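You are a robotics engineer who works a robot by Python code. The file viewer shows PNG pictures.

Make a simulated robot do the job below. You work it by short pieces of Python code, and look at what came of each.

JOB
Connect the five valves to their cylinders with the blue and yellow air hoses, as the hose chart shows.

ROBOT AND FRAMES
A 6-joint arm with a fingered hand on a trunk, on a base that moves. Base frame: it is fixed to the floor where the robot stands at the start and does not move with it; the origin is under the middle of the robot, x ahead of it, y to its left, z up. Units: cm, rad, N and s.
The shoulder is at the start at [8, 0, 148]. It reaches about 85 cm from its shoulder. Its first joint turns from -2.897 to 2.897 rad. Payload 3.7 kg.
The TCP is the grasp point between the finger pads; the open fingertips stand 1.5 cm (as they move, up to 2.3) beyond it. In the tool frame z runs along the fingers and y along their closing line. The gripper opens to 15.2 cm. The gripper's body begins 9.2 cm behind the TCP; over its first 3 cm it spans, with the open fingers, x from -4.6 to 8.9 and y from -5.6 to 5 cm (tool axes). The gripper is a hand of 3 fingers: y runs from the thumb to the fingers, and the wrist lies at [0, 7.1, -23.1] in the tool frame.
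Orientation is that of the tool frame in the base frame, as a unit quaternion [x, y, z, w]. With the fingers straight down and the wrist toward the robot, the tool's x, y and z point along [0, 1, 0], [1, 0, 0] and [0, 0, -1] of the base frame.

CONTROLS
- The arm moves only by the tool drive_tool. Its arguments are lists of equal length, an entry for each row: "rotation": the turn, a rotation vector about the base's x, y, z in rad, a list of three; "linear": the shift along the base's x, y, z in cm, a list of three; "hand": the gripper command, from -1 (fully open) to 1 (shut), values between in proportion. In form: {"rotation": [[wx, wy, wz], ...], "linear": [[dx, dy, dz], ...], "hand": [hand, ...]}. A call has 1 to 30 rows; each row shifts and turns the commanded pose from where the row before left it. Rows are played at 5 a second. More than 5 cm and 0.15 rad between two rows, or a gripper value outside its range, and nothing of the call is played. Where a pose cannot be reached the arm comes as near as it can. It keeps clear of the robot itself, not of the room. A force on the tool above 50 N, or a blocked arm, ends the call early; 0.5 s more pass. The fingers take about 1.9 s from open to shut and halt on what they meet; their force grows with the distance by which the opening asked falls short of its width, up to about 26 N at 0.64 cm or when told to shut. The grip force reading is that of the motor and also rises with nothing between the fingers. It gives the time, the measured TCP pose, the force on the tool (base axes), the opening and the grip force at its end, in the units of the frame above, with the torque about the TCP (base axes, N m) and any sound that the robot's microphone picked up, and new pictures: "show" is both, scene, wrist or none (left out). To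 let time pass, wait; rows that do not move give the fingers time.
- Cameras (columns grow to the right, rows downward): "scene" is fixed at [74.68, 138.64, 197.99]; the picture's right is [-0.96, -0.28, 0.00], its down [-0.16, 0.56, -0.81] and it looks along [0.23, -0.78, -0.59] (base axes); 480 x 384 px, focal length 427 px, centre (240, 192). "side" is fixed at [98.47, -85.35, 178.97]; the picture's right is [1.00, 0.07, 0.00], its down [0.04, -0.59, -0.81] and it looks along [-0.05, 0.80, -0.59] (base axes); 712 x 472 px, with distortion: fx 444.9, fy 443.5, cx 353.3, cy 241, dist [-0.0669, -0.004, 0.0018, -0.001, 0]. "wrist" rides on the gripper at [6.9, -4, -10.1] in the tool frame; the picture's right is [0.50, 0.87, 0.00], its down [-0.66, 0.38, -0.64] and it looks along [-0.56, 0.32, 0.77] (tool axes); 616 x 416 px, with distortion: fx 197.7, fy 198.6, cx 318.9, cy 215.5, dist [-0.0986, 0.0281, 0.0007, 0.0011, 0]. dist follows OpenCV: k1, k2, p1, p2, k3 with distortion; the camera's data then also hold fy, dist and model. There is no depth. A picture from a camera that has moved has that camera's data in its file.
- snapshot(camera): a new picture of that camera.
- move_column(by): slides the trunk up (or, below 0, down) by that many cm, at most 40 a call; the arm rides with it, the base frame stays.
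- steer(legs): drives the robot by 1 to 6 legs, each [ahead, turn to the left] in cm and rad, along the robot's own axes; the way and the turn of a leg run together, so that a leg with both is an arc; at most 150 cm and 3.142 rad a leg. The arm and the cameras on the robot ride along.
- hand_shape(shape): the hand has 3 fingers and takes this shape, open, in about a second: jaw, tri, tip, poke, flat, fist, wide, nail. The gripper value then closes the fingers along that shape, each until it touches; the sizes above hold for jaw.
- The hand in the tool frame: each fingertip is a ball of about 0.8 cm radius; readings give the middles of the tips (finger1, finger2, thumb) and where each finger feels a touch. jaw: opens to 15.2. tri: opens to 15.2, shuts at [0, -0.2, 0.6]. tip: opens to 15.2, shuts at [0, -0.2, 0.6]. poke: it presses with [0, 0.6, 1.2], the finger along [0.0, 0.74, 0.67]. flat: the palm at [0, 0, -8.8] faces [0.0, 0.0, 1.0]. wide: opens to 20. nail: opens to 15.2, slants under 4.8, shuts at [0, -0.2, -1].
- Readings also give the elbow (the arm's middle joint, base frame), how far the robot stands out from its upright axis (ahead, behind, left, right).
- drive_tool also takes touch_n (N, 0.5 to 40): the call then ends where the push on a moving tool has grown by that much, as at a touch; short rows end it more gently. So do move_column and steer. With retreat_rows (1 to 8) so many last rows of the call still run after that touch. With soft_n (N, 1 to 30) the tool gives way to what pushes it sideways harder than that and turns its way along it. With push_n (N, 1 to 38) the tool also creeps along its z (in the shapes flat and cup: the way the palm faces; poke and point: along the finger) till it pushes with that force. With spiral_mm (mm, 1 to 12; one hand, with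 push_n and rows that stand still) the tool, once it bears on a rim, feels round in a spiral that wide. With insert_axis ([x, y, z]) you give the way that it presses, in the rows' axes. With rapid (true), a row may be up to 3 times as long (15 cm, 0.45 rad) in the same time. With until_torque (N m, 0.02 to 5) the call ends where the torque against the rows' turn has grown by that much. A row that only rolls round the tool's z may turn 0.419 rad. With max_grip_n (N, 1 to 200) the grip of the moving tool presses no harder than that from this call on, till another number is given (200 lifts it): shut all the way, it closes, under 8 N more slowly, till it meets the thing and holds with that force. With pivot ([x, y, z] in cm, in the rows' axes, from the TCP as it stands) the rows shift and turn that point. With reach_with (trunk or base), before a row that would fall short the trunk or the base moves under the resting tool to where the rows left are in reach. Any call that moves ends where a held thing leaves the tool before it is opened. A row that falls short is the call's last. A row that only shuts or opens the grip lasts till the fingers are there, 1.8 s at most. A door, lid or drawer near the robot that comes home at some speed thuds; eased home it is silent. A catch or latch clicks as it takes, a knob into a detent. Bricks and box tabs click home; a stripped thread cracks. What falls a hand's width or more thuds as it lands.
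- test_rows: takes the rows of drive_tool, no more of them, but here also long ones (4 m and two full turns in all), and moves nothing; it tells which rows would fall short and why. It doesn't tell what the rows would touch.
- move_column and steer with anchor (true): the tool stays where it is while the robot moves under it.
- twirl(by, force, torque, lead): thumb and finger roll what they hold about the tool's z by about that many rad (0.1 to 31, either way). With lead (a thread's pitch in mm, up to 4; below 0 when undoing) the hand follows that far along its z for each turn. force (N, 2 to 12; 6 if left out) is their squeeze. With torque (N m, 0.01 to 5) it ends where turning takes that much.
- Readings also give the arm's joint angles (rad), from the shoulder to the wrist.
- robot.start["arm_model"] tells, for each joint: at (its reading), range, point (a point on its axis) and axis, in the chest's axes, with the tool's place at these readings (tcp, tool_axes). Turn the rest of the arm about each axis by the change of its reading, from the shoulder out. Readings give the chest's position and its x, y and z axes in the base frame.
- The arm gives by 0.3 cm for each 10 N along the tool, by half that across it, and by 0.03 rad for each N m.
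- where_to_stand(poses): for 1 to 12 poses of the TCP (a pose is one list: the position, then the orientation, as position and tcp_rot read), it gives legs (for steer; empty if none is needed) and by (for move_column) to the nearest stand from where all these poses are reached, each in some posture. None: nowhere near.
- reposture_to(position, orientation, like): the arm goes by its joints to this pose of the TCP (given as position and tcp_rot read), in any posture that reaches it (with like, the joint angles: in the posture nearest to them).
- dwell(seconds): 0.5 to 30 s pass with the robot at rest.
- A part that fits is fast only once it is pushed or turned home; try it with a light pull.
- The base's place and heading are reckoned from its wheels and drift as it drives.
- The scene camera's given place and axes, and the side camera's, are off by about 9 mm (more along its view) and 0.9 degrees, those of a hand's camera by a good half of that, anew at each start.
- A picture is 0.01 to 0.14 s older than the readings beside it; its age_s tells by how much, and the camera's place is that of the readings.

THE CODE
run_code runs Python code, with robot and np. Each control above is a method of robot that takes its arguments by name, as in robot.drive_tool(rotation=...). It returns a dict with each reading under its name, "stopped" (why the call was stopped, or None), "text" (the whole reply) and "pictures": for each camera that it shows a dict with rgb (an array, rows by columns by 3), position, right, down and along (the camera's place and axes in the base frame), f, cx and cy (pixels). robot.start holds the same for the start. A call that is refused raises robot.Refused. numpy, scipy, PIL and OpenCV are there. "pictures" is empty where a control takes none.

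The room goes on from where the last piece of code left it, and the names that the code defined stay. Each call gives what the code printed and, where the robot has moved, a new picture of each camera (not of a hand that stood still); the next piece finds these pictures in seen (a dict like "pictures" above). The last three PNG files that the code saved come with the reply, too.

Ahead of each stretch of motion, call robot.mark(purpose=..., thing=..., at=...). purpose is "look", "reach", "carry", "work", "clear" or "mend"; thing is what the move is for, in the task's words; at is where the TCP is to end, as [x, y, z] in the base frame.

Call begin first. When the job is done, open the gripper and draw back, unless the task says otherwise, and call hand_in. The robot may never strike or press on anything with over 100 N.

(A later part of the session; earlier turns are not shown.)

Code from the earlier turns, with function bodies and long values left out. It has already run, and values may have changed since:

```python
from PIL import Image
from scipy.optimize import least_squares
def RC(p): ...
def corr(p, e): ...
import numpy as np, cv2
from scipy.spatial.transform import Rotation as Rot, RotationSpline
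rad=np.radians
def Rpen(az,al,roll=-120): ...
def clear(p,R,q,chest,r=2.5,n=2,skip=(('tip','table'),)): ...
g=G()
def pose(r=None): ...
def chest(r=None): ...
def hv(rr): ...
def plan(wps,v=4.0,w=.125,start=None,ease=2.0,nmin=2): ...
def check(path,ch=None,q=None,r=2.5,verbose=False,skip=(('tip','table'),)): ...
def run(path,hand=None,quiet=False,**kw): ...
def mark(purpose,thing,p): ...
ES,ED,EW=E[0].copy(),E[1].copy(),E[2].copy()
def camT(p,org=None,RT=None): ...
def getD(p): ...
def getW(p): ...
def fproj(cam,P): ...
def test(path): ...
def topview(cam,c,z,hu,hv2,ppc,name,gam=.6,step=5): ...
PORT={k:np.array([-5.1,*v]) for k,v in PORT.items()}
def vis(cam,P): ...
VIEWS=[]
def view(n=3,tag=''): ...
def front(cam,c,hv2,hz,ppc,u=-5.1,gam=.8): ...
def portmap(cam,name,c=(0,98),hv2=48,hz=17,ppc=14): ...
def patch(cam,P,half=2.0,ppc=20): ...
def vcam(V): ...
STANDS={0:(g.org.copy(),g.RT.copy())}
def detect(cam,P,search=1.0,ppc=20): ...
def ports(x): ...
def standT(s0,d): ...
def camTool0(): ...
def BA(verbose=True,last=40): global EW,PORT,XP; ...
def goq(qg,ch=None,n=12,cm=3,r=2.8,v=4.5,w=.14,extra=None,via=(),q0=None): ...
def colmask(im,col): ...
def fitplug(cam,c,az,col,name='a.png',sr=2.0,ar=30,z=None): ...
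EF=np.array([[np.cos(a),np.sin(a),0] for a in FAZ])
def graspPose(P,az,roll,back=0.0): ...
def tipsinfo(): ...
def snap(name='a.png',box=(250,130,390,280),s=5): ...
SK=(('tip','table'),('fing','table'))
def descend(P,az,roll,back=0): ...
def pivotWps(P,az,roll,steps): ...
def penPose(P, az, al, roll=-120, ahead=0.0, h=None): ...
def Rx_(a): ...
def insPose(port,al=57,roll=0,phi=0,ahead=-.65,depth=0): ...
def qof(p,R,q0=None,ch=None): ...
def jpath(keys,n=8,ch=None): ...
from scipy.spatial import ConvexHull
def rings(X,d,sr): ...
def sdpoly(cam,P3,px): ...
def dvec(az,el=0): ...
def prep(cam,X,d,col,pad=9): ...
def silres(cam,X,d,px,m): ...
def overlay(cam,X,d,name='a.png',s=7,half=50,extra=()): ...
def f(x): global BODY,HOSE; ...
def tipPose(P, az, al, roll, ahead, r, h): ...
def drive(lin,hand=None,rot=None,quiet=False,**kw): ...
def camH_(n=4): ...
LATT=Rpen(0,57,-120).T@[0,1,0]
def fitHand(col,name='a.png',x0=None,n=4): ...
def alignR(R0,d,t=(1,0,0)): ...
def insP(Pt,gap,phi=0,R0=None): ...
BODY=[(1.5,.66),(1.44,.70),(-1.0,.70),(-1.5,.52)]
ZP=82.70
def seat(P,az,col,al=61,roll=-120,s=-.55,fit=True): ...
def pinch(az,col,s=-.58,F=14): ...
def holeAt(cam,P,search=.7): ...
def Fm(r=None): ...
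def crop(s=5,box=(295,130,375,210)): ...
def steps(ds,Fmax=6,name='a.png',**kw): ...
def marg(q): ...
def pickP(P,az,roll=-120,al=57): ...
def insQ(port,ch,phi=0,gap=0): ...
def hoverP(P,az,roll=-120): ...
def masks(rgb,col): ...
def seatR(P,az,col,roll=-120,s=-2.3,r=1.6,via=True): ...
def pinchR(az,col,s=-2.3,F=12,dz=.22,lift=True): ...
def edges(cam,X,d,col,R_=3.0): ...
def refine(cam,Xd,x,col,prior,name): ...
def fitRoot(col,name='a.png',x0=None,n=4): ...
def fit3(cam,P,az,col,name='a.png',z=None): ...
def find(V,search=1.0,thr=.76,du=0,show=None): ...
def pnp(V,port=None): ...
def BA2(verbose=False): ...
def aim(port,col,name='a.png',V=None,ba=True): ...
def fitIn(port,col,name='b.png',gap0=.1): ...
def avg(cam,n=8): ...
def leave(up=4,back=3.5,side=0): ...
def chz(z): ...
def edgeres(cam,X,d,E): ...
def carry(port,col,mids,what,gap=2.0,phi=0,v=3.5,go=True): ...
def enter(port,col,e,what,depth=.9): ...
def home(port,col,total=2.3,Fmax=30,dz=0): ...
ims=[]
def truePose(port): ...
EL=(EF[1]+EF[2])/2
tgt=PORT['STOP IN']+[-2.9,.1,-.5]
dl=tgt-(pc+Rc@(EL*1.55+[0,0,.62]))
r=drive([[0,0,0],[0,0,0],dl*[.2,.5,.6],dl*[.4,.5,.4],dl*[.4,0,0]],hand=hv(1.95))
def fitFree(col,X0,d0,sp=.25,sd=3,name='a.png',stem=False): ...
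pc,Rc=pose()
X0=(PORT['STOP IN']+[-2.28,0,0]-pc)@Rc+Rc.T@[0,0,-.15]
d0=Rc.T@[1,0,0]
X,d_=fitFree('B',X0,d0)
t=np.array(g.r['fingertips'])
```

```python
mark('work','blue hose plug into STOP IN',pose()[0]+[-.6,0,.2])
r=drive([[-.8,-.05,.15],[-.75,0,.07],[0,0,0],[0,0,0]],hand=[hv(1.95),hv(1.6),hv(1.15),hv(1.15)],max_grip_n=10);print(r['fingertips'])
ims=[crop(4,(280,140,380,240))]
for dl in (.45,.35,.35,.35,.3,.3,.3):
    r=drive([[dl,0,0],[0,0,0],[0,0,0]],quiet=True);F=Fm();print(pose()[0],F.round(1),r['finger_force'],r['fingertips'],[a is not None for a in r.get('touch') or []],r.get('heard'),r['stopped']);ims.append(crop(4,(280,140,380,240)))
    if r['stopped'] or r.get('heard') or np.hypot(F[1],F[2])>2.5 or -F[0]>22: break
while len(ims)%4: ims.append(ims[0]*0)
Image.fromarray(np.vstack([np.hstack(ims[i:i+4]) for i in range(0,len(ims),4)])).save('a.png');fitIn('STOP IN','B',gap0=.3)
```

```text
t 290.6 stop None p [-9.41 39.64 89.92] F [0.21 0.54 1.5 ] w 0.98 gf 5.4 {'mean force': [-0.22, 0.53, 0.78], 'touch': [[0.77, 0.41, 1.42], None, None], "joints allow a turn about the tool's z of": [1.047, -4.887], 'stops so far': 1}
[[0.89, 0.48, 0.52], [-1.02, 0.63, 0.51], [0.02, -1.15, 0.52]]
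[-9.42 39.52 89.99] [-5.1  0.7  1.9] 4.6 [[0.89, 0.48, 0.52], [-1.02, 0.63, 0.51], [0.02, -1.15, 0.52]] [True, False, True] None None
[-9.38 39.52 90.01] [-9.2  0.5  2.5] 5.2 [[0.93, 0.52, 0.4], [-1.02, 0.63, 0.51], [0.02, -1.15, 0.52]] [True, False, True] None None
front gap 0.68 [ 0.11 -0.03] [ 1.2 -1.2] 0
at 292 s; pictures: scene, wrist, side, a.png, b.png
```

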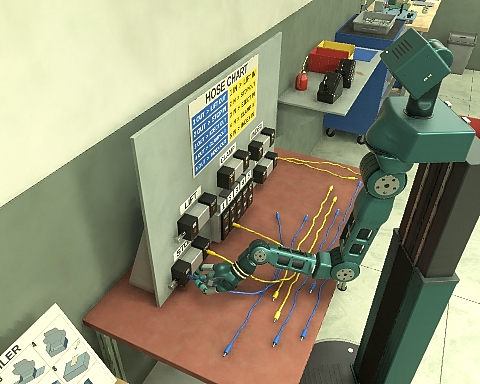

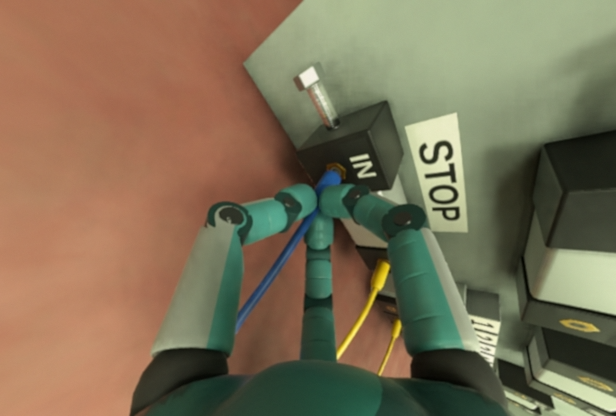

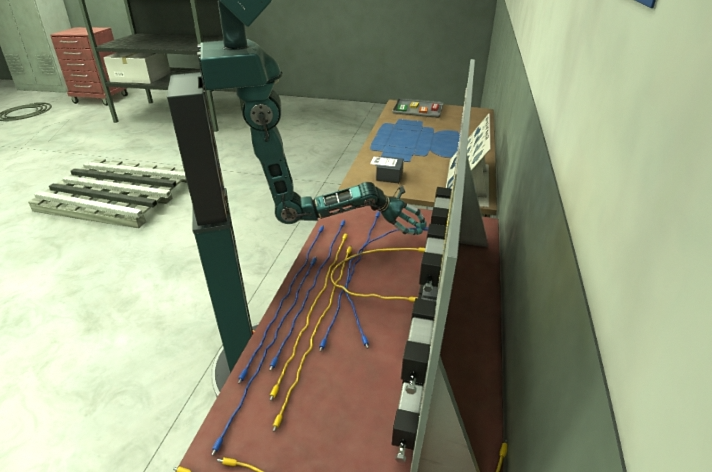

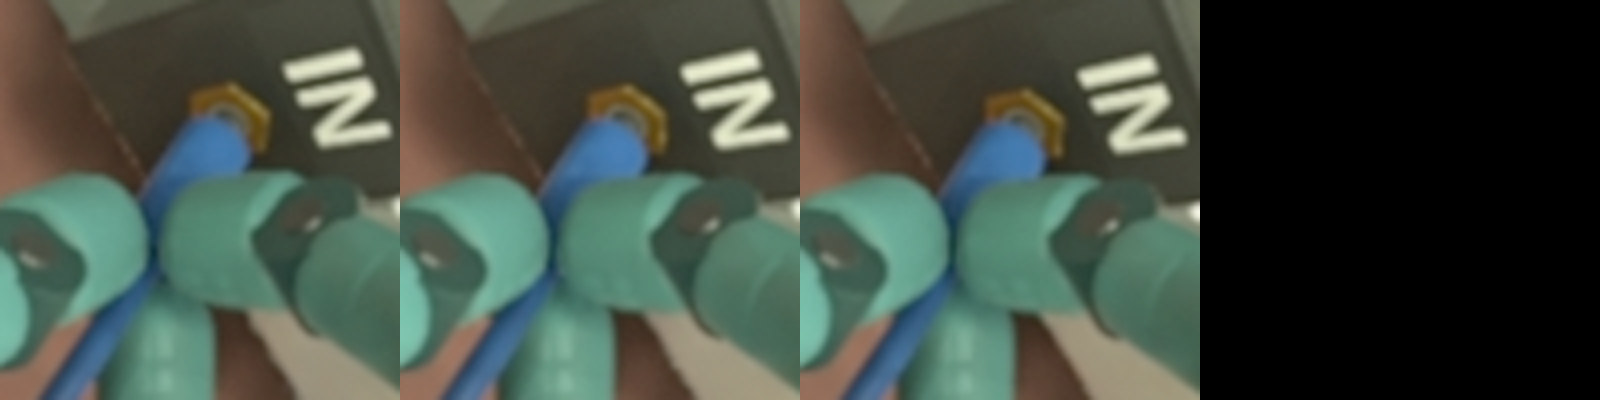

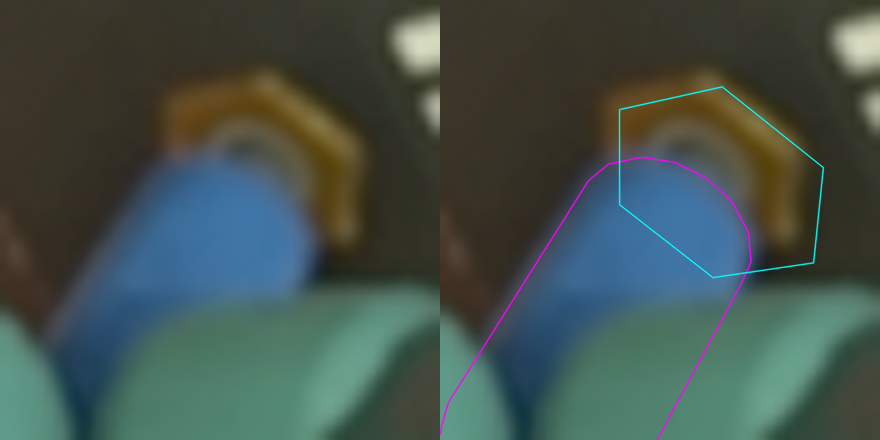

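```python
def creep(n=8,du=.3,k=.07,Fmax=24,box=(280,140,380,240)):
    ims=[];heard=None
    for i in range(n):
        F=Fm();side=np.hypot(F[1],F[2])
        r=drive([[du if side<1.8 else du/3,np.clip(k*F[1],-.15,.15),np.clip(k*F[2],-.2,.2)],[0,0,0],[0,0,0]],quiet=True);F=Fm();heard=r.get('heard')
        print(pose()[0],F.round(1),r['finger_force'],r['fingertips'],[a is not None for a in r.get('touch') or []],heard,r['stopped']);ims.append(crop(4,box))
        if r['stopped'] or heard or -F[0]>Fmax: break
    while len(ims)%4: ims.append(ims[0]*0)
    Image.fromarray(np.vstack([np.hstack(ims[i:i+4]) for i in range(0,len(ims),4)])).save('a.png');return heard
creep(6);fitIn('STOP IN','B',gap0=.3)
```

```text
[-9.2  39.41 90.1 ] [-10.    0.3   2.1] 5.5 [[0.69, 0.46, 0.41], [-1.02, 0.63, 0.51], [0.02, -1.15, 0.52]] [True, True, True] None None
[-9.19 39.47 90.09] [-10.1   0.2   1.6] 4.6 [[0.69, 0.46, 0.41], [-1.02, 0.63, 0.51], [0.02, -1.15, 0.52]] [True, True, True] None None
[-9.08 39.63 90.3 ] [-13.2   0.3   1.3] 4.5 [[0.69, 0.46, 0.41], [-1.02, 0.63, 0.51], [0.02, -1.15, 0.52]] [True, True, True] None None
[-8.56 39.62 90.3 ] [-12.5   1.1   0.7] 4.8 [[0.69, 0.46, 0.41], [-1.02, 0.63, 0.51], [0.02, -1.15, 0.52]] [True, True, True] snap None
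front gap -0.01 [-0.    0.01] [ 1.4 -2.1] 0
at 295 s; pictures: scene, wrist, side, a.png, b.png
```

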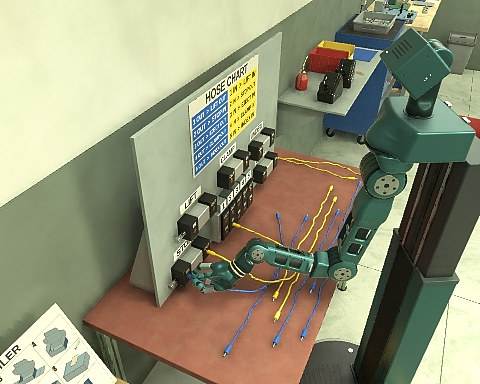

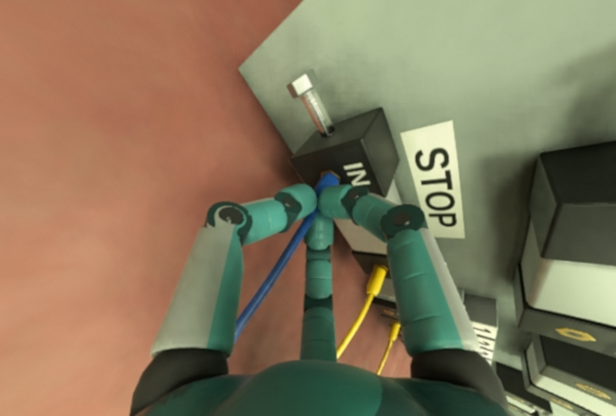

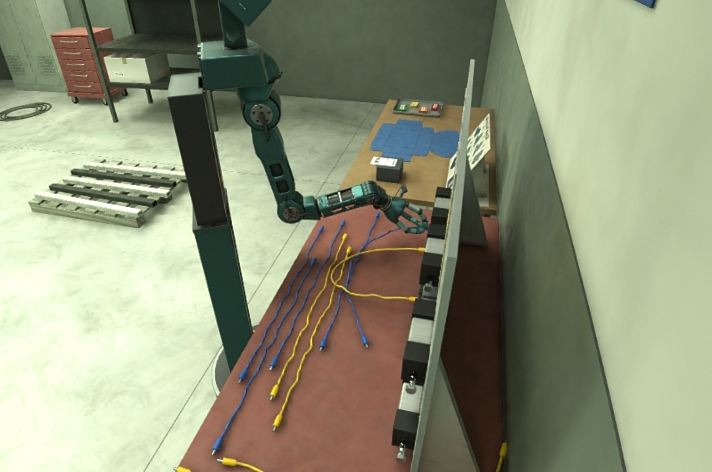

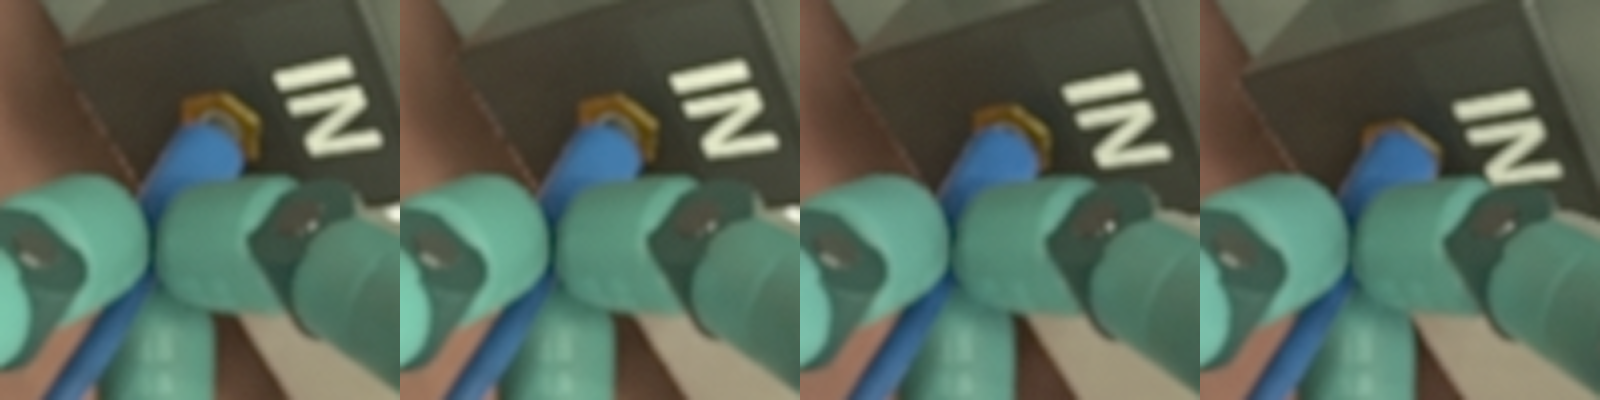

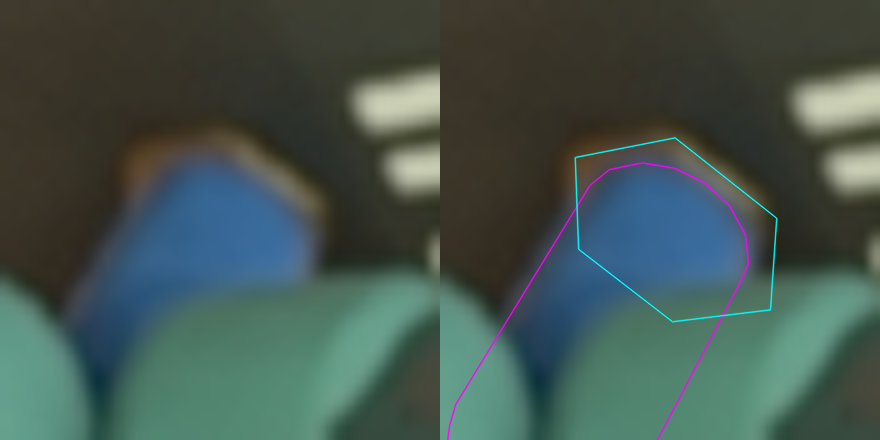

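```python
g.filled.add('STOP IN')
W=avg('wrist',10);cam=getW(W)
def zoomfit(cam,port,col,s=14,h=22,gap=.1):
    X=PORT[port]-[1.5+gap,0,0];d=np.array([1.,0,0]);c=fproj(cam,X+.8*d).astype(int);x0,y0=c-h
    raw=cv2.resize((255*(cam['rgb'][y0:y0+2*h,x0:x0+2*h]/255.)**.7).astype(np.uint8),None,fx=s,fy=s,interpolation=cv2.INTER_CUBIC);im=raw.copy();a=np.radians(np.arange(0,361,60))
    for P3,cl in [(rings(X,d,BODY),(255,0,255)),(PORT[port]+np.c_[0*a,np.sin(a),np.cos(a)]*.97,(0,255,255))]:
        uv=fproj(cam,P3);hh=(uv[ConvexHull(uv).vertices]-[x0,y0]+.5)*s-.5;cv2.polylines(im,[np.round(hh*8).astype(np.int32)],True,cl,1,cv2.LINE_AA,3)
    return np.hstack([raw,im])
Image.fromarray(np.vstack([zoomfit(cam,'STOP OUT','Y'),zoomfit(cam,'2IN','Y')])).save('a.png')
D=getD(avg('side',16));Image.fromarray(np.vstack([zoomfit(D,'STOP OUT','Y',s=20,h=12),zoomfit(D,'2IN','Y',s=20,h=12)])).save('b.png')
```

```text
at 295 s; pictures: a.png, b.png
```

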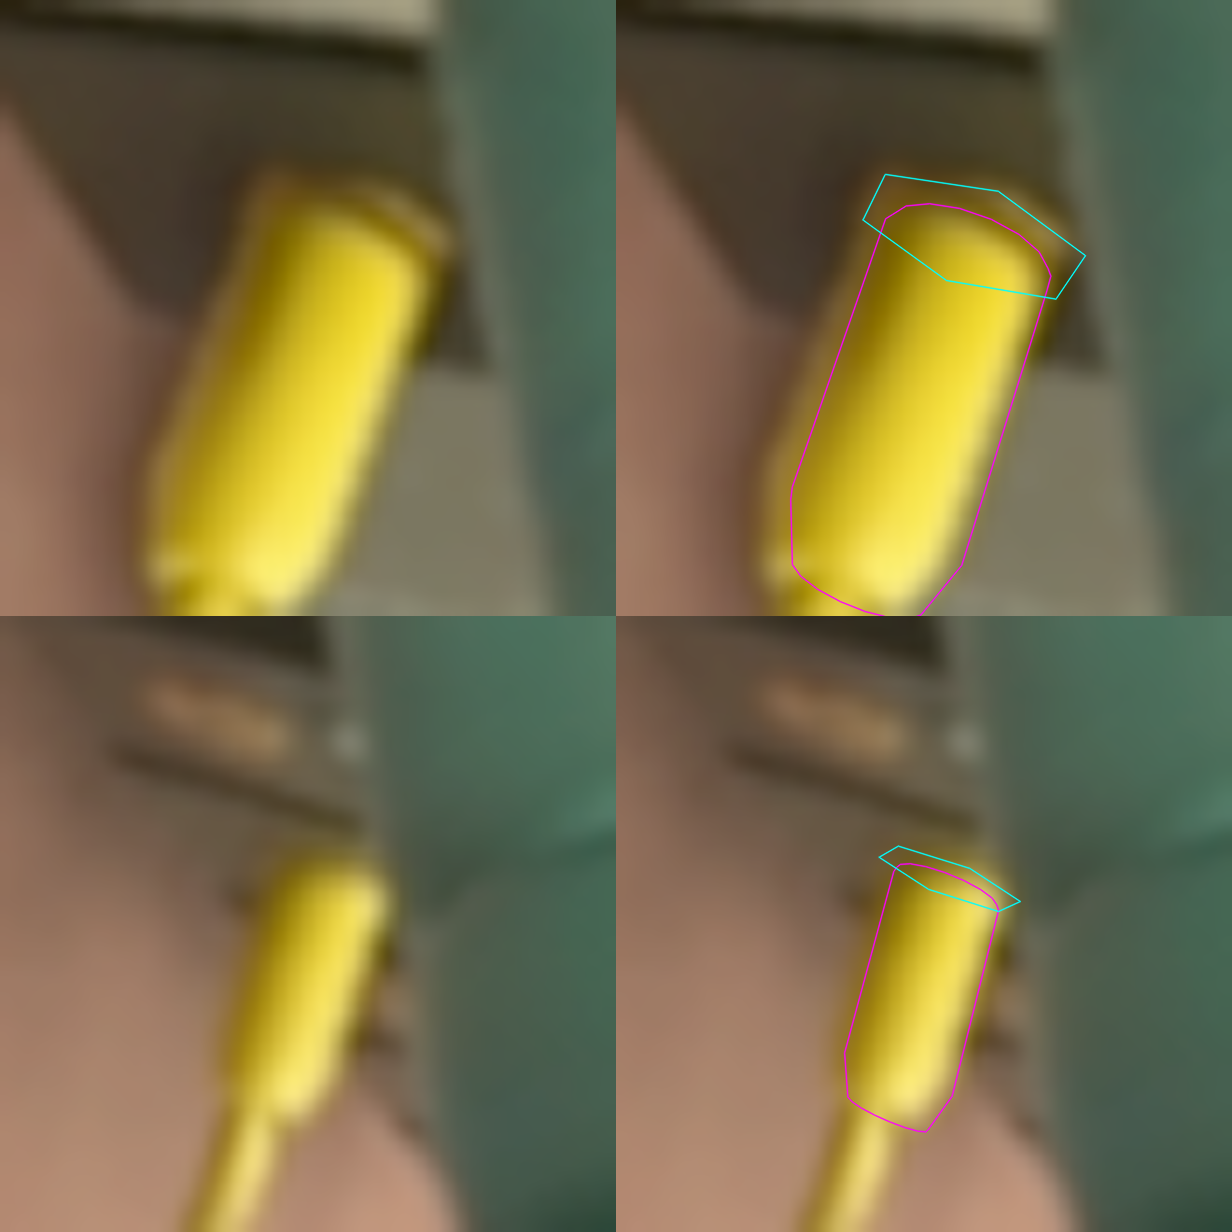

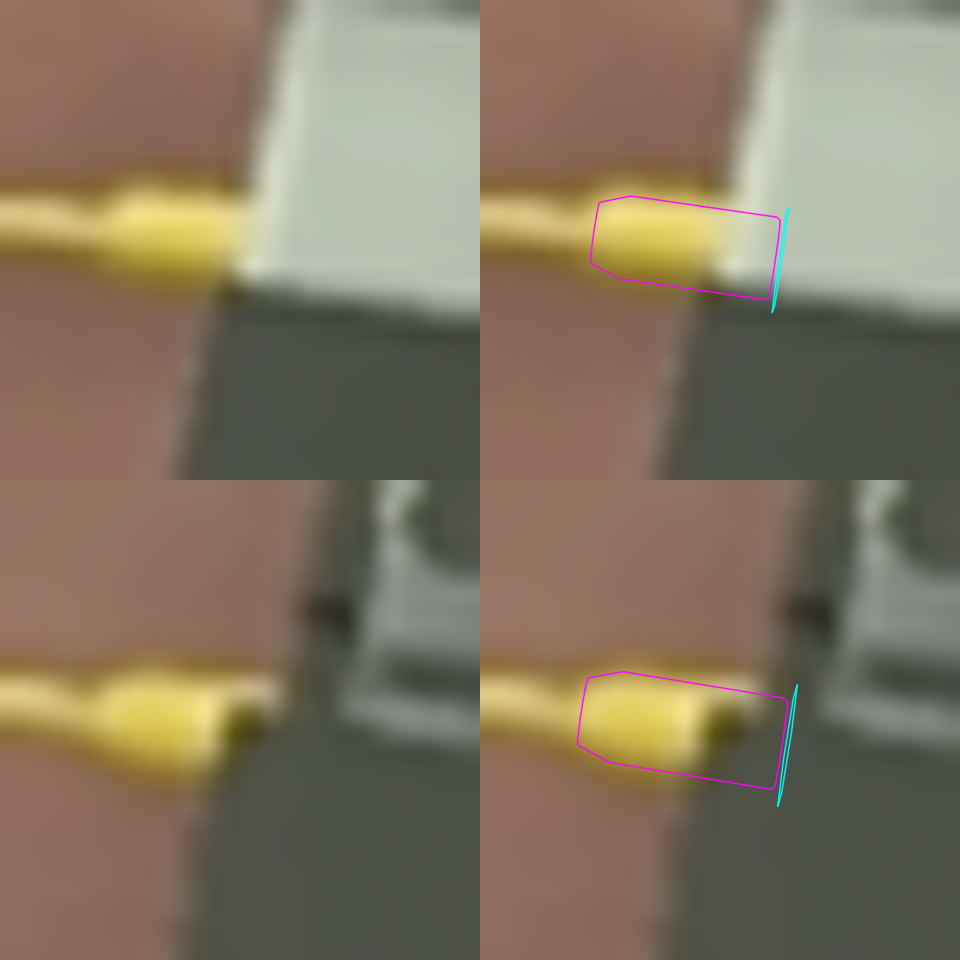

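```python
p0,R0=pose();RS=alignR(Rpen(0,57,-120),R0.T@[1,0,0]);RS=R0.copy()
def seatPose(port,back=.7,r=1.15,h=.05,R=None):
    R=RS if R is None else R;return PORT[port]+[-3.1-.4-back,0,h]-R@(EL*r+[0,0,.52]),R
ps,Rs=seatPose('STOP OUT',.9);print(p0-PORT['STOP IN'],ps-PORT['STOP OUT'])
r=drive([[-.6,0,0],[-.5,0,0]],quiet=True);print(Fm(),r['stopped']);p0,R0=pose()
wps=[(p0+[-.4,0,.5],R0,.6),(p0+[-1.8,-1.5,3.2],R0,2.5),(ps+[-1.2,1.5,3.4],Rs,3),(ps+[-.3,0,1.2],Rs,1.5),(ps+[0,0,0],Rs,1)]
path=plan(wps);check(path,r=1.7,skip=SK);ok=test(path);assert ok and g.ok
mark('mend','first yellow plug, press home in STOP OUT',ps+[.9,0,0])
run(path,hand=hv(1.7))
pc,Rc=pose();X,d_=fitFree('Y',(PORT['STOP OUT']+[-1.7,0,0]-pc)@Rc,Rc.T@[1,0,0],sp=.2,sd=1.5);t=np.array(g.r['fingertips']);print('tips rel. rear centre',(t-(X-1.5*d_))@Rc.T,'dir',Rc@d_)
fitIn('STOP OUT','Y',gap0=.2)
```

```text
[-3.47  0.11  0.92] [-4.56 -0.    0.81]
[ 2.97  0.42 -0.7 ] None
rows 11 ikerr 0.01 dq 0.13 jmargin 0.53 q_end [ 0.58 -0.04  0.    1.89  0.66 -1.3   0.65] [(1.4, 'tip', 'STOP', 0), (2.5, 'fing', 'STOP', 0), (6.0, 'fing', 'LIFT', 3)]
every row is in reach
t 298.7 stop None p [-9.71 26.43 90.3 ] F [0.37 0.78 0.2 ] w 1.67 gf 0.1 {"joints allow a turn about the tool's z of": [1.571, -4.189], 'stops so far': 1}
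   off target [-0.06 -0.11  0.12] ang 0.008
free fit [0.11 0.04 0.03] [-1.6 -0.2]
tips rel. rear centre [[-0.2  -0.16  2.02]
 [-1.36 -1.79 -0.21]
 [-1.44  1.25 -0.18]] dir [ 1.   -0.03 -0.  ]
front gap 0.25 [-0.02  0.01] [-0.4  1.2] 1
at 299 s; pictures: scene, wrist, side, a.png, b.png
```

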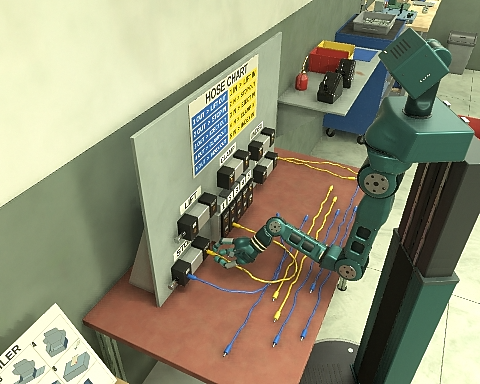

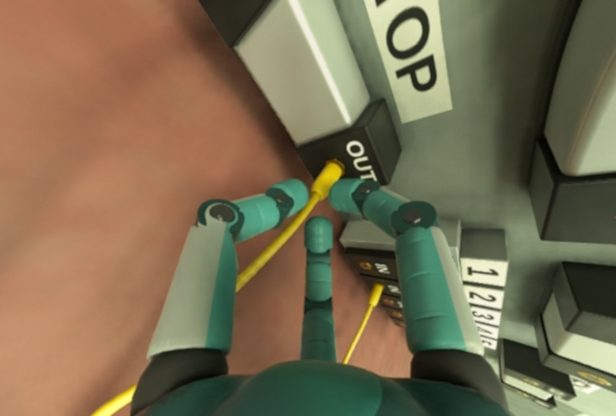

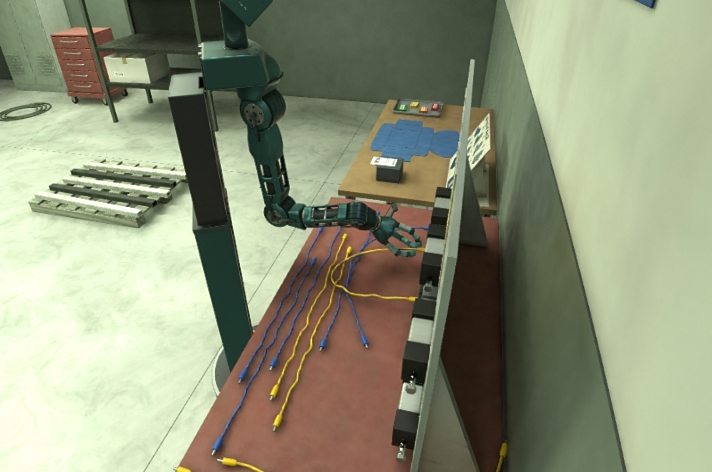

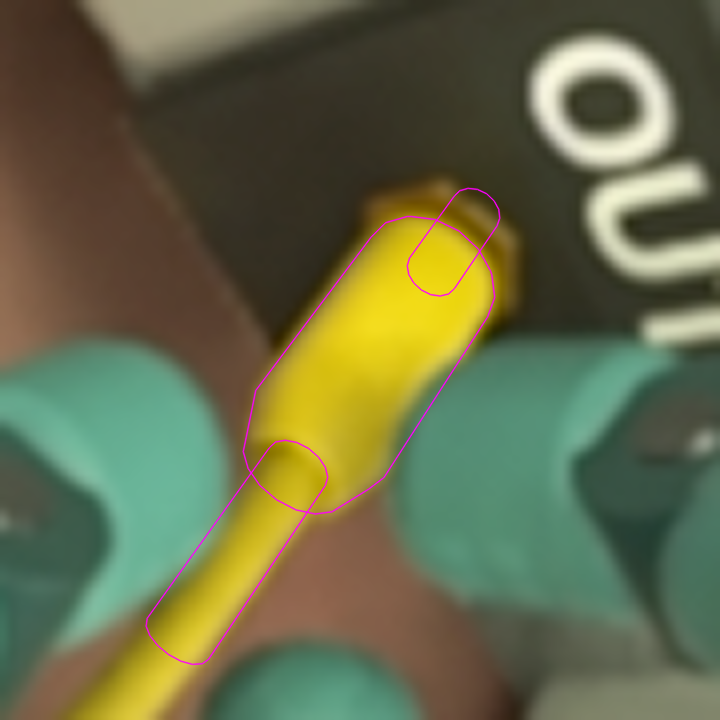

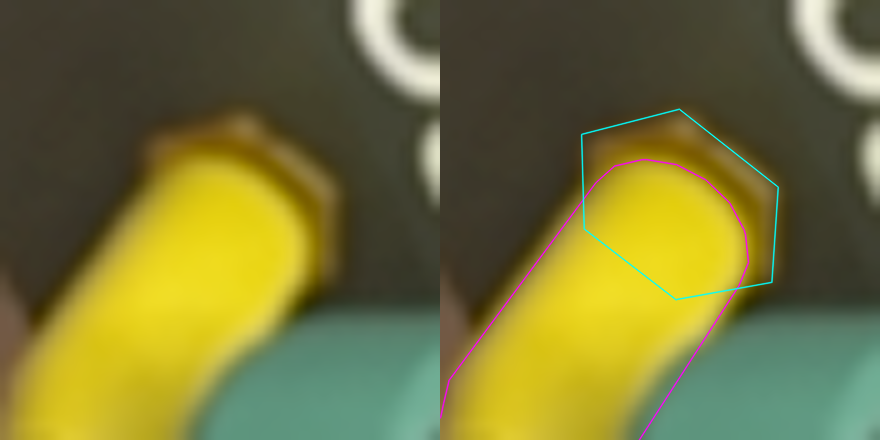

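```python
g.filled.discard('STOP OUT')
r=drive([[.3,.2,.03],[.4,.03,.02],[.4,0,0],[.3,0,0],[0,0,0],[0,0,0]],hand=hv(1.15),max_grip_n=10);print(r['fingertips'],Fm())
if not r.get('heard'): creep(5,du=.35)
fitIn('STOP OUT','Y')
```

```text
t 300.3 stop None p [-8.57 26.75 90.33] F [-4.58 -0.49 -0.5 ] w 0.74 gf 0.0 {'mean force': [-3.78, 0.84, 0.46], 'touch': [None, [-0.71, 0.19, 0.84], [-0.12, -0.67, 0.86]], "joints allow a turn about the tool's z of": [1.571, -4.189], 'stops so far': 1}
[[0.99, 0.61, 0.55], [-1.13, 0.68, 0.73], [0.08, -1.28, 0.59]] [-3.87  0.18  0.46]
[-8.46 26.75 90.34] [-7.2  0.1 -0.2] 0.0 [[0.99, 0.61, 0.55], [-1.18, 0.78, 0.66], [0.08, -1.28, 0.59]] [False, True, True] None None
[-8.24 26.78 90.17] [-11.4   0.1   0.4] 0.1 [[0.99, 0.61, 0.55], [-1.17, 0.66, 0.71], [0.1, -1.26, 0.71]] [False, True, True] snap None
front gap -0.11 [ 0.1  -0.08] [-0.   0.5] 0
at 302 s; pictures: scene, wrist, side, a.png, b.png
```

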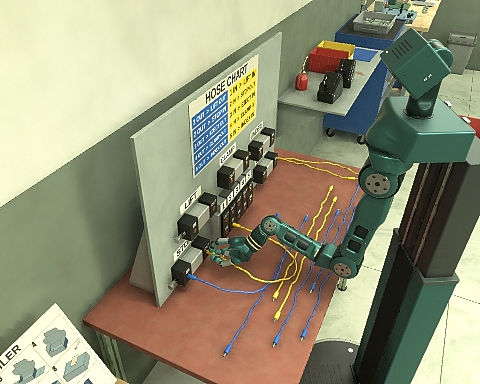

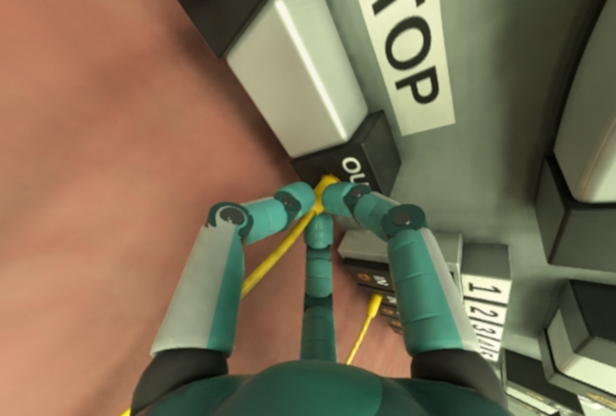

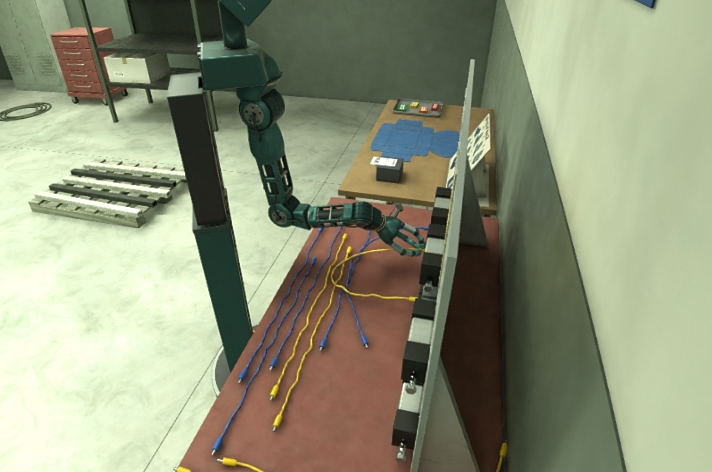

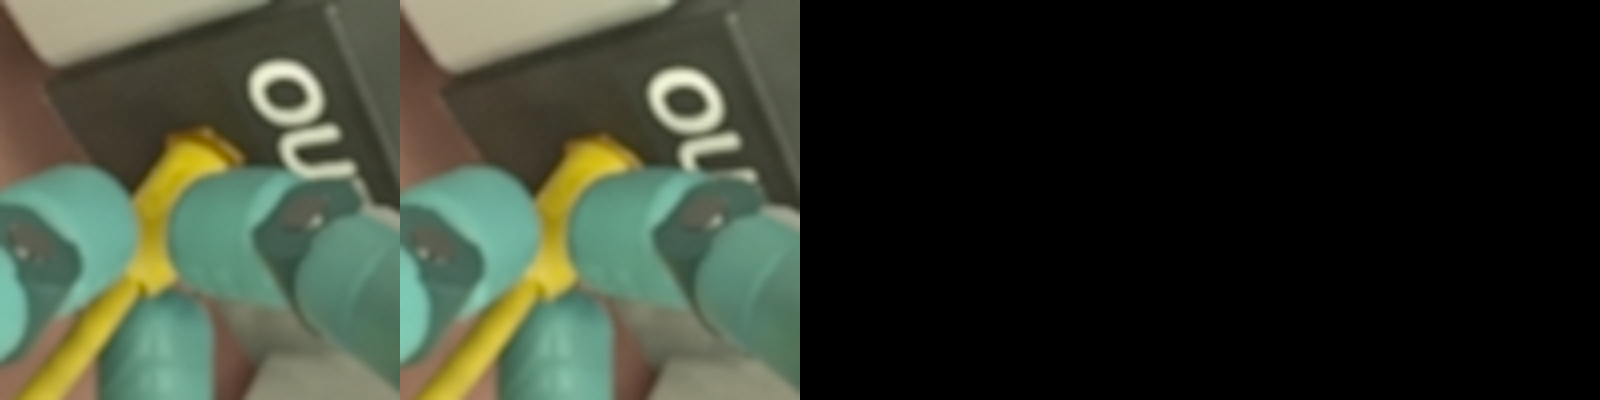

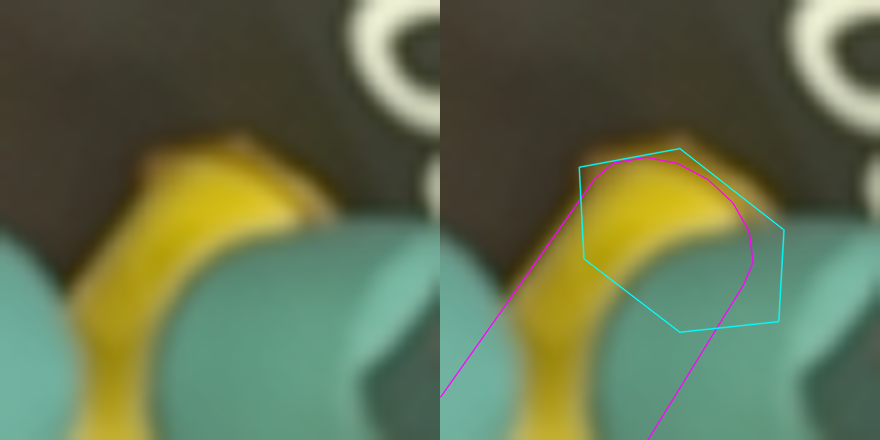

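```python
g.filled.add('STOP OUT')
D=getD(avg('side',8));topview(D,[-28,0],82.6,26,55,12,'a.png')
def fitfar(cam,c,az,col,name=None):
    x=np.array([c[0],c[1],az/30.]);Xd=lambda x:(np.r_[x[:2],ZP],dvec(x[2]*30))
    def res(x,px,m):
        X,d=Xd(x);sd=np.minimum(sdpoly(cam,rings(X,d,BODY),px),sdpoly(cam,rings(X,d,[(-1.4,.3),(-6,.3)]),px)+.3);return 1/(1+np.exp(np.clip(sd/.55,-30,30)))-m
    for pad in (6,4,3):
        X,d=Xd(x);uv=fproj(cam,rings(X,d,BODY+[(-5,.3)]));x0,y0=(uv.min(0)-pad).astype(int);x1,y1=(uv.max(0)+pad).astype(int)
        xx,yy=np.meshgrid(np.arange(x0,x1),np.arange(y0,y1));px=np.c_[xx.ravel(),yy.ravel()].astype(float);m=masks(cam['rgb'],col)[0][yy,xx].ravel()
        ok=(sdpoly(cam,rings(X,d,BODY+[(-4.5,.5)]),px)<pad)&((px-fproj(cam,X-4.5*d))@(fproj(cam,X)-fproj(cam,X-d))>0)
        x=least_squares(res,x,args=(px[ok],m[ok]),loss='soft_l1',f_scale=.3).x
    print('far fit',x[:2],'az %.0f'%(x[2]*30));return np.r_[x[:2],ZP],x[2]*30
P,az=fitfar(D,[-17.5,-11],-62,'B')
```

```text
far fit [-18.48 -10.38] az -60
at 302 s; pictures: a.png
```

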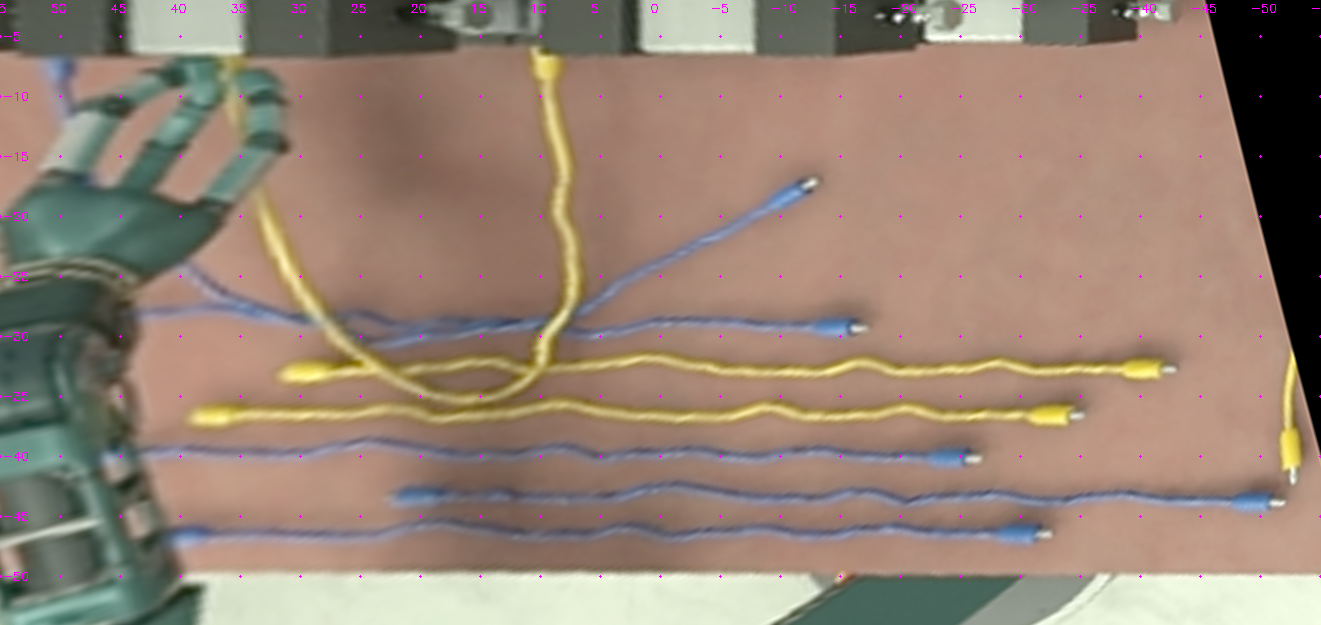

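```python
def unload():
    p0,R0=pose();return [(p0+[-1.2,0,.1],R0,.9),(p0+[-3.5,0,3.2],R0,2.5)]
def reach(P,az,col,mids,what,start=None,go=True,roll=-120):
    ph,Rh=hoverP(P,az,roll);path=plan((unload() if start is None else start)+list(mids)+[(ph,Rh,2.5)],w=.135);check(path,r=1.7,skip=SK);ok=test(path)
    pp,RR=pickP(P,az,roll);q=qof(pp,RR);print('pick q',None if q is None else (q.round(2),clear(pp,RR,q,chest(),r=1.6,n=2,skip=SK)))
    if not(ok and g.ok and go and q is not None): return None,None
    mark('reach',what,pp);run(path,hand=hv(1.6),max_grip_n=12)
    cam=getW(avg('wrist',3));return fit3(cam,P,az,col)
def pick(P,az,col,roll=-120):
    P,az=seatR(P,az,col,roll)
    if abs(g.off[1])<.5 and abs(g.off[0]+2.3)<.7 and g.th.max()<83.15: pinchR(az,col);return True
    print('NOT PINCHED');g.P,g.az=P,az;return False
P1,az1=reach(P,az,'B',[(np.array([-17,12,96]),Rpen(-20,56,-120)),(np.array([-20.5,-1,92]),Rpen(-52,56,-120))],'blue hose, other end')
if P1 is not None and g.rms<.5 and np.linalg.norm(P1-P)<1.5: pick(P1,az1,'B')
```

```text
rows 17 ikerr 0.01 dq 0.12 jmargin 0.31 q_end [ 1.14 -0.12  0.    1.88  0.37 -1.03  1.1 ] [(0.8, 'tip', 'STOP', 0), (1.8, 'fing', 'STOP', 0), (5.8, 'fing', 'LIFT', 0)]
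every row is in reach
pick q (array([ 1.19, -0.03,  0.  ,  1.67,  0.43, -0.94,  0.99]), [(4.0, 'palm', 'table'), (8.7, 'flange', 'table')])
t 306.2 stop None p [-20.67  -5.64  87.32] F [-1.07 -0.29  0.  ] w 1.48 gf 0.1 {"joints allow a turn about the tool's z of": [1.047, -4.887], 'stops so far': 1}
   off target [ 0.63 -0.21  0.3 ] ang 0.010
fit3 [-18.18 -10.63  82.7 ] az -61.4 rms 0.10 [67, 11, 0]
rows 6 ikerr 0.00 dq 0.06 jmargin 0.70 q_end [ 1.19 -0.02  0.    1.67  0.41 -0.93  1.03] [(4.1, 'palm', 'table', 6), (8.9, 'flange', 'table', 6), (9.2, 'cam', 'valves', 5)]
   r [1.58 1.53 1.6 ] z [0.65 0.56 0.62] touch [None, [-2.16, 0.78, 1.03], [-0.56, -1.75, 1.47]]
fit3 [-18.27 -10.43  82.7 ] az -61.8 rms 0.37 [55, 16, 14]
pinch s -2.27 lat -0.06 h [82.83 82.77]
t 309.8 stop None p [-19.37  -8.41  83.75] F [-0.6   1.11  3.6 ] w 0.01 gf 4.1 {'mean force': [-0.55, 0.87, 4.36], 'touch': [[0.25, 0.08, 1.28], None, None], "joints allow a turn about the tool's z of": [0.873, -4.887], 'stops so far': 1}
[[0.5, 0.21, 0.7], [-0.86, 0.49, 0.69], [-0.05, -1.03, 0.71]] [83.83 82.95 82.9 ]
t 310.6 stop None p [-19.48  -8.3   84.48] F [-0.97 -0.27 -0.6 ] w 0.01 gf 6.0 {"joints allow a turn about the tool's z of": [0.873, -5.061], 'stops so far': 1}
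[[0.46, 0.15, 0.65], [-0.86, 0.49, 0.69], [0.03, -1.07, 0.61]]
root: ahead 0.81 lat -0.09 up -0.15 yaw 1.8 pitch -3.9 rms 0.16 [49, 14, 0] tip [1.62 0.84 5.01]
at 311 s; pictures: scene, wrist, side, b.png, a.png
```

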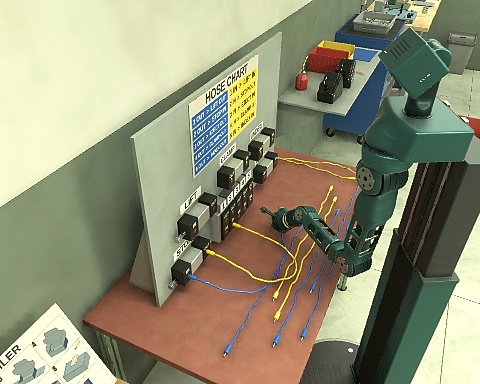

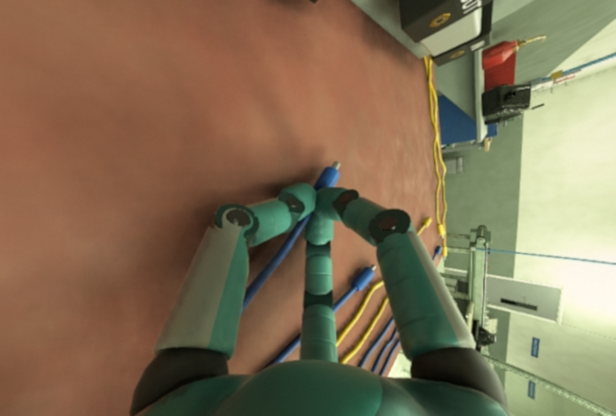

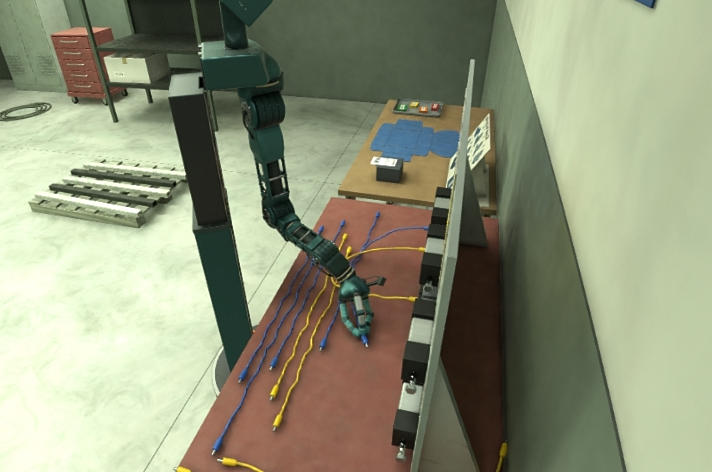

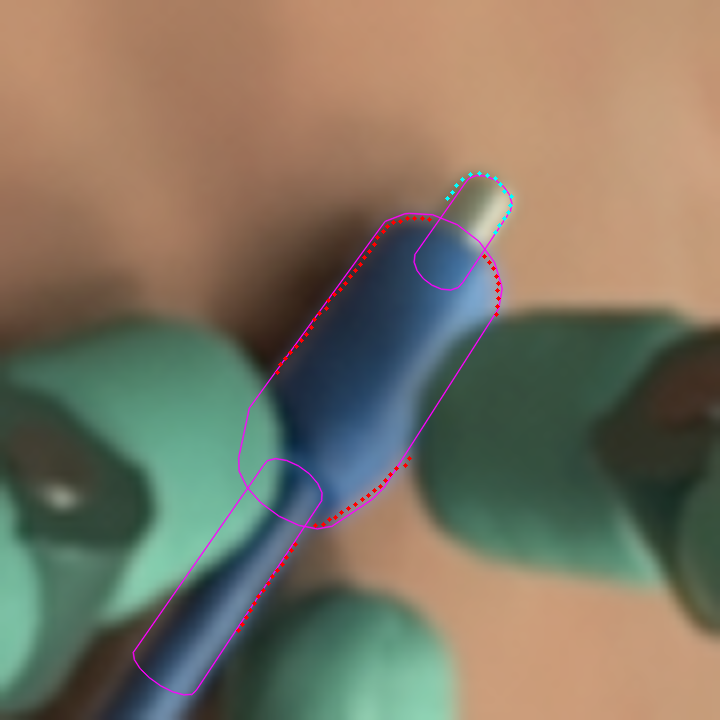

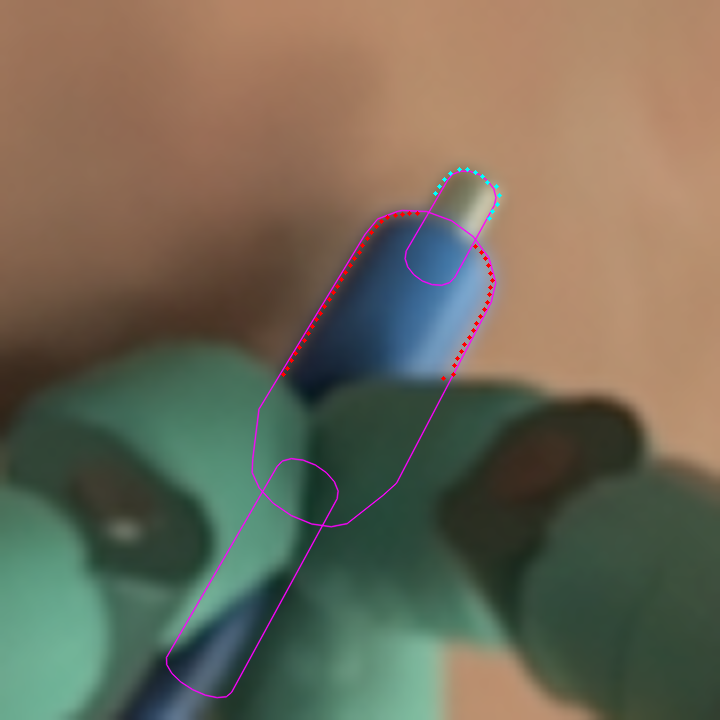

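```python
p0,R0=pose()
carry('2OUT','B',[(p0+[1,1.5,4.5],Rpen(-45,57,-120),2.5),(np.array([-15.5,-1,93]),Rpen(-14,59,-120))],'blue hose plug to valve 2 OUT')
```

```text
rows 13 ikerr 0.00 dq 0.15 jmargin 0.21 q_end [ 1.23  0.11  0.    1.81  0.87 -1.75  0.29] [(4.5, 'palm', 'table', 0), (5.2, 'tip', 'valves', 13), (6.2, 'fing', 'valves', 13)]
every row is in reach
t 315.0 stop None p [-12.1    5.69  93.39] F [0.75 0.94 0.  ] w 0.01 gf 5.5 {"joints allow a turn about the tool's z of": [2.618, -3.316], 'stops so far': 1}
   off target [ 0.29 -0.07  0.14] ang 0.004
[[0.46, 0.15, 0.65], [-0.86, 0.49, 0.69], [0.03, -1.07, 0.61]]
root: ahead 0.83 lat -0.04 up -0.17 yaw -0.6 pitch -2.8 rms 0.14 [42, 14, 0] tip [1.61 0.97 4.99]
dropped 3OUT 1.6
['1IN', '1OUT', '2OUT', '4IN', '5IN'] [0.1 0.1 0.  0.5 0.2] shift [ 0.05 -0.04 -0.04] tip [-6.93  5.55 92.61] dir [ 1.   -0.04  0.01] to hole [ 1.83  0.12 -0.24]
at 315 s; pictures: scene, wrist, side, a.png
```

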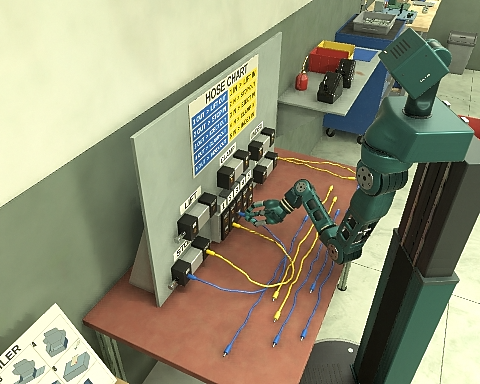

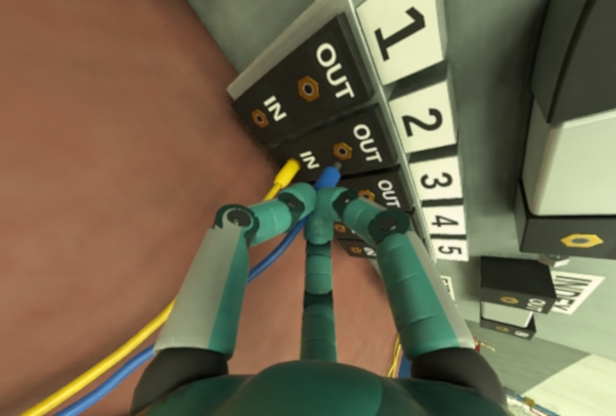

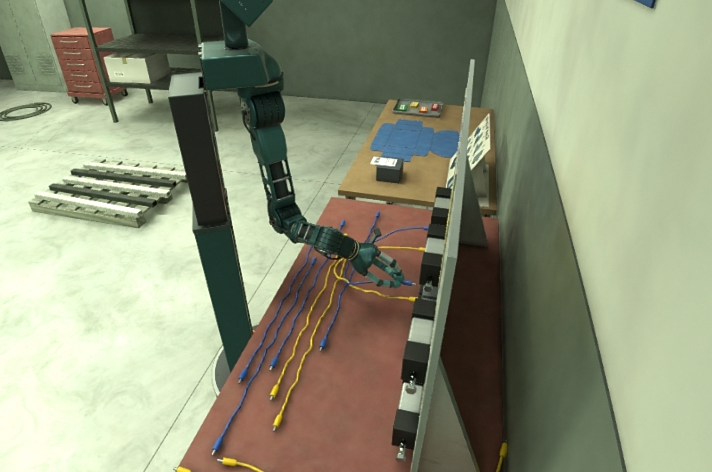

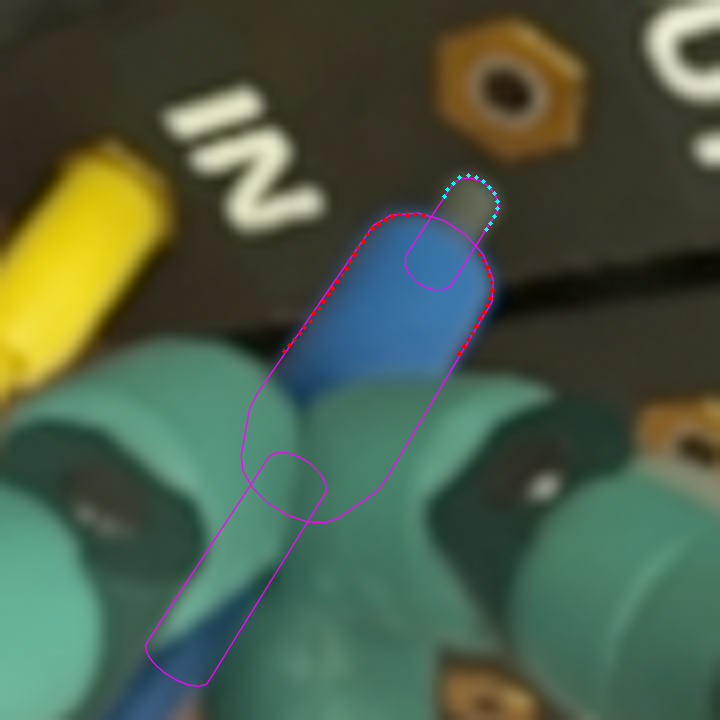

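```python
def enter(port,col,what,depth=1.0,lift=.06):
    e,dd=g.e,g.dd;X,d=g.plug;p0,R0=pose();tt=R0@(X+2.62*d);dR=alignR(np.eye(3),dd,np.array([1,0,-.015])/np.hypot(1,.015));rv=Rot.from_matrix(dR).as_rotvec()
    if np.linalg.norm(rv)<.015: rv=rv*0;dR=np.eye(3)
    mark('work',what,p0+e+[1.8,0,0])
    e2=e-[.6,0,0]-(dR@tt-tt);n=max(2,int(np.ceil(np.linalg.norm(e2)/.9)),int(np.ceil(np.linalg.norm(rv)/.06)));m=int(np.ceil((.6+depth)/.35))
    lin=[e2/n]*n+[[(.6+depth)/m,0,lift/2 if i>=m-2 else 0] for i in range(m)]+[[0,0,0]]*2
    r=drive(lin,rot=[rv/n]*n+[[0,0,0]]*(m+2),quiet=True);F=Fm()
    print('entered F',F.round(1),r['stopped'],r['fingertips'])
    return fitIn(port,col,'c.png',.6),F
gap,F=enter('2OUT','B','blue hose plug into valve 2 OUT')
```

```text
entered F [-12.6  -0.    0.6] None [[0.46, 0.15, 0.65], [-0.86, 0.49, 0.69], [0.03, -1.07, 0.61]]
front gap 1.69 [ 0.02 -0.02] [ 0.3 -1.2] 3
at 317 s; pictures: scene, wrist, side, c.png
```

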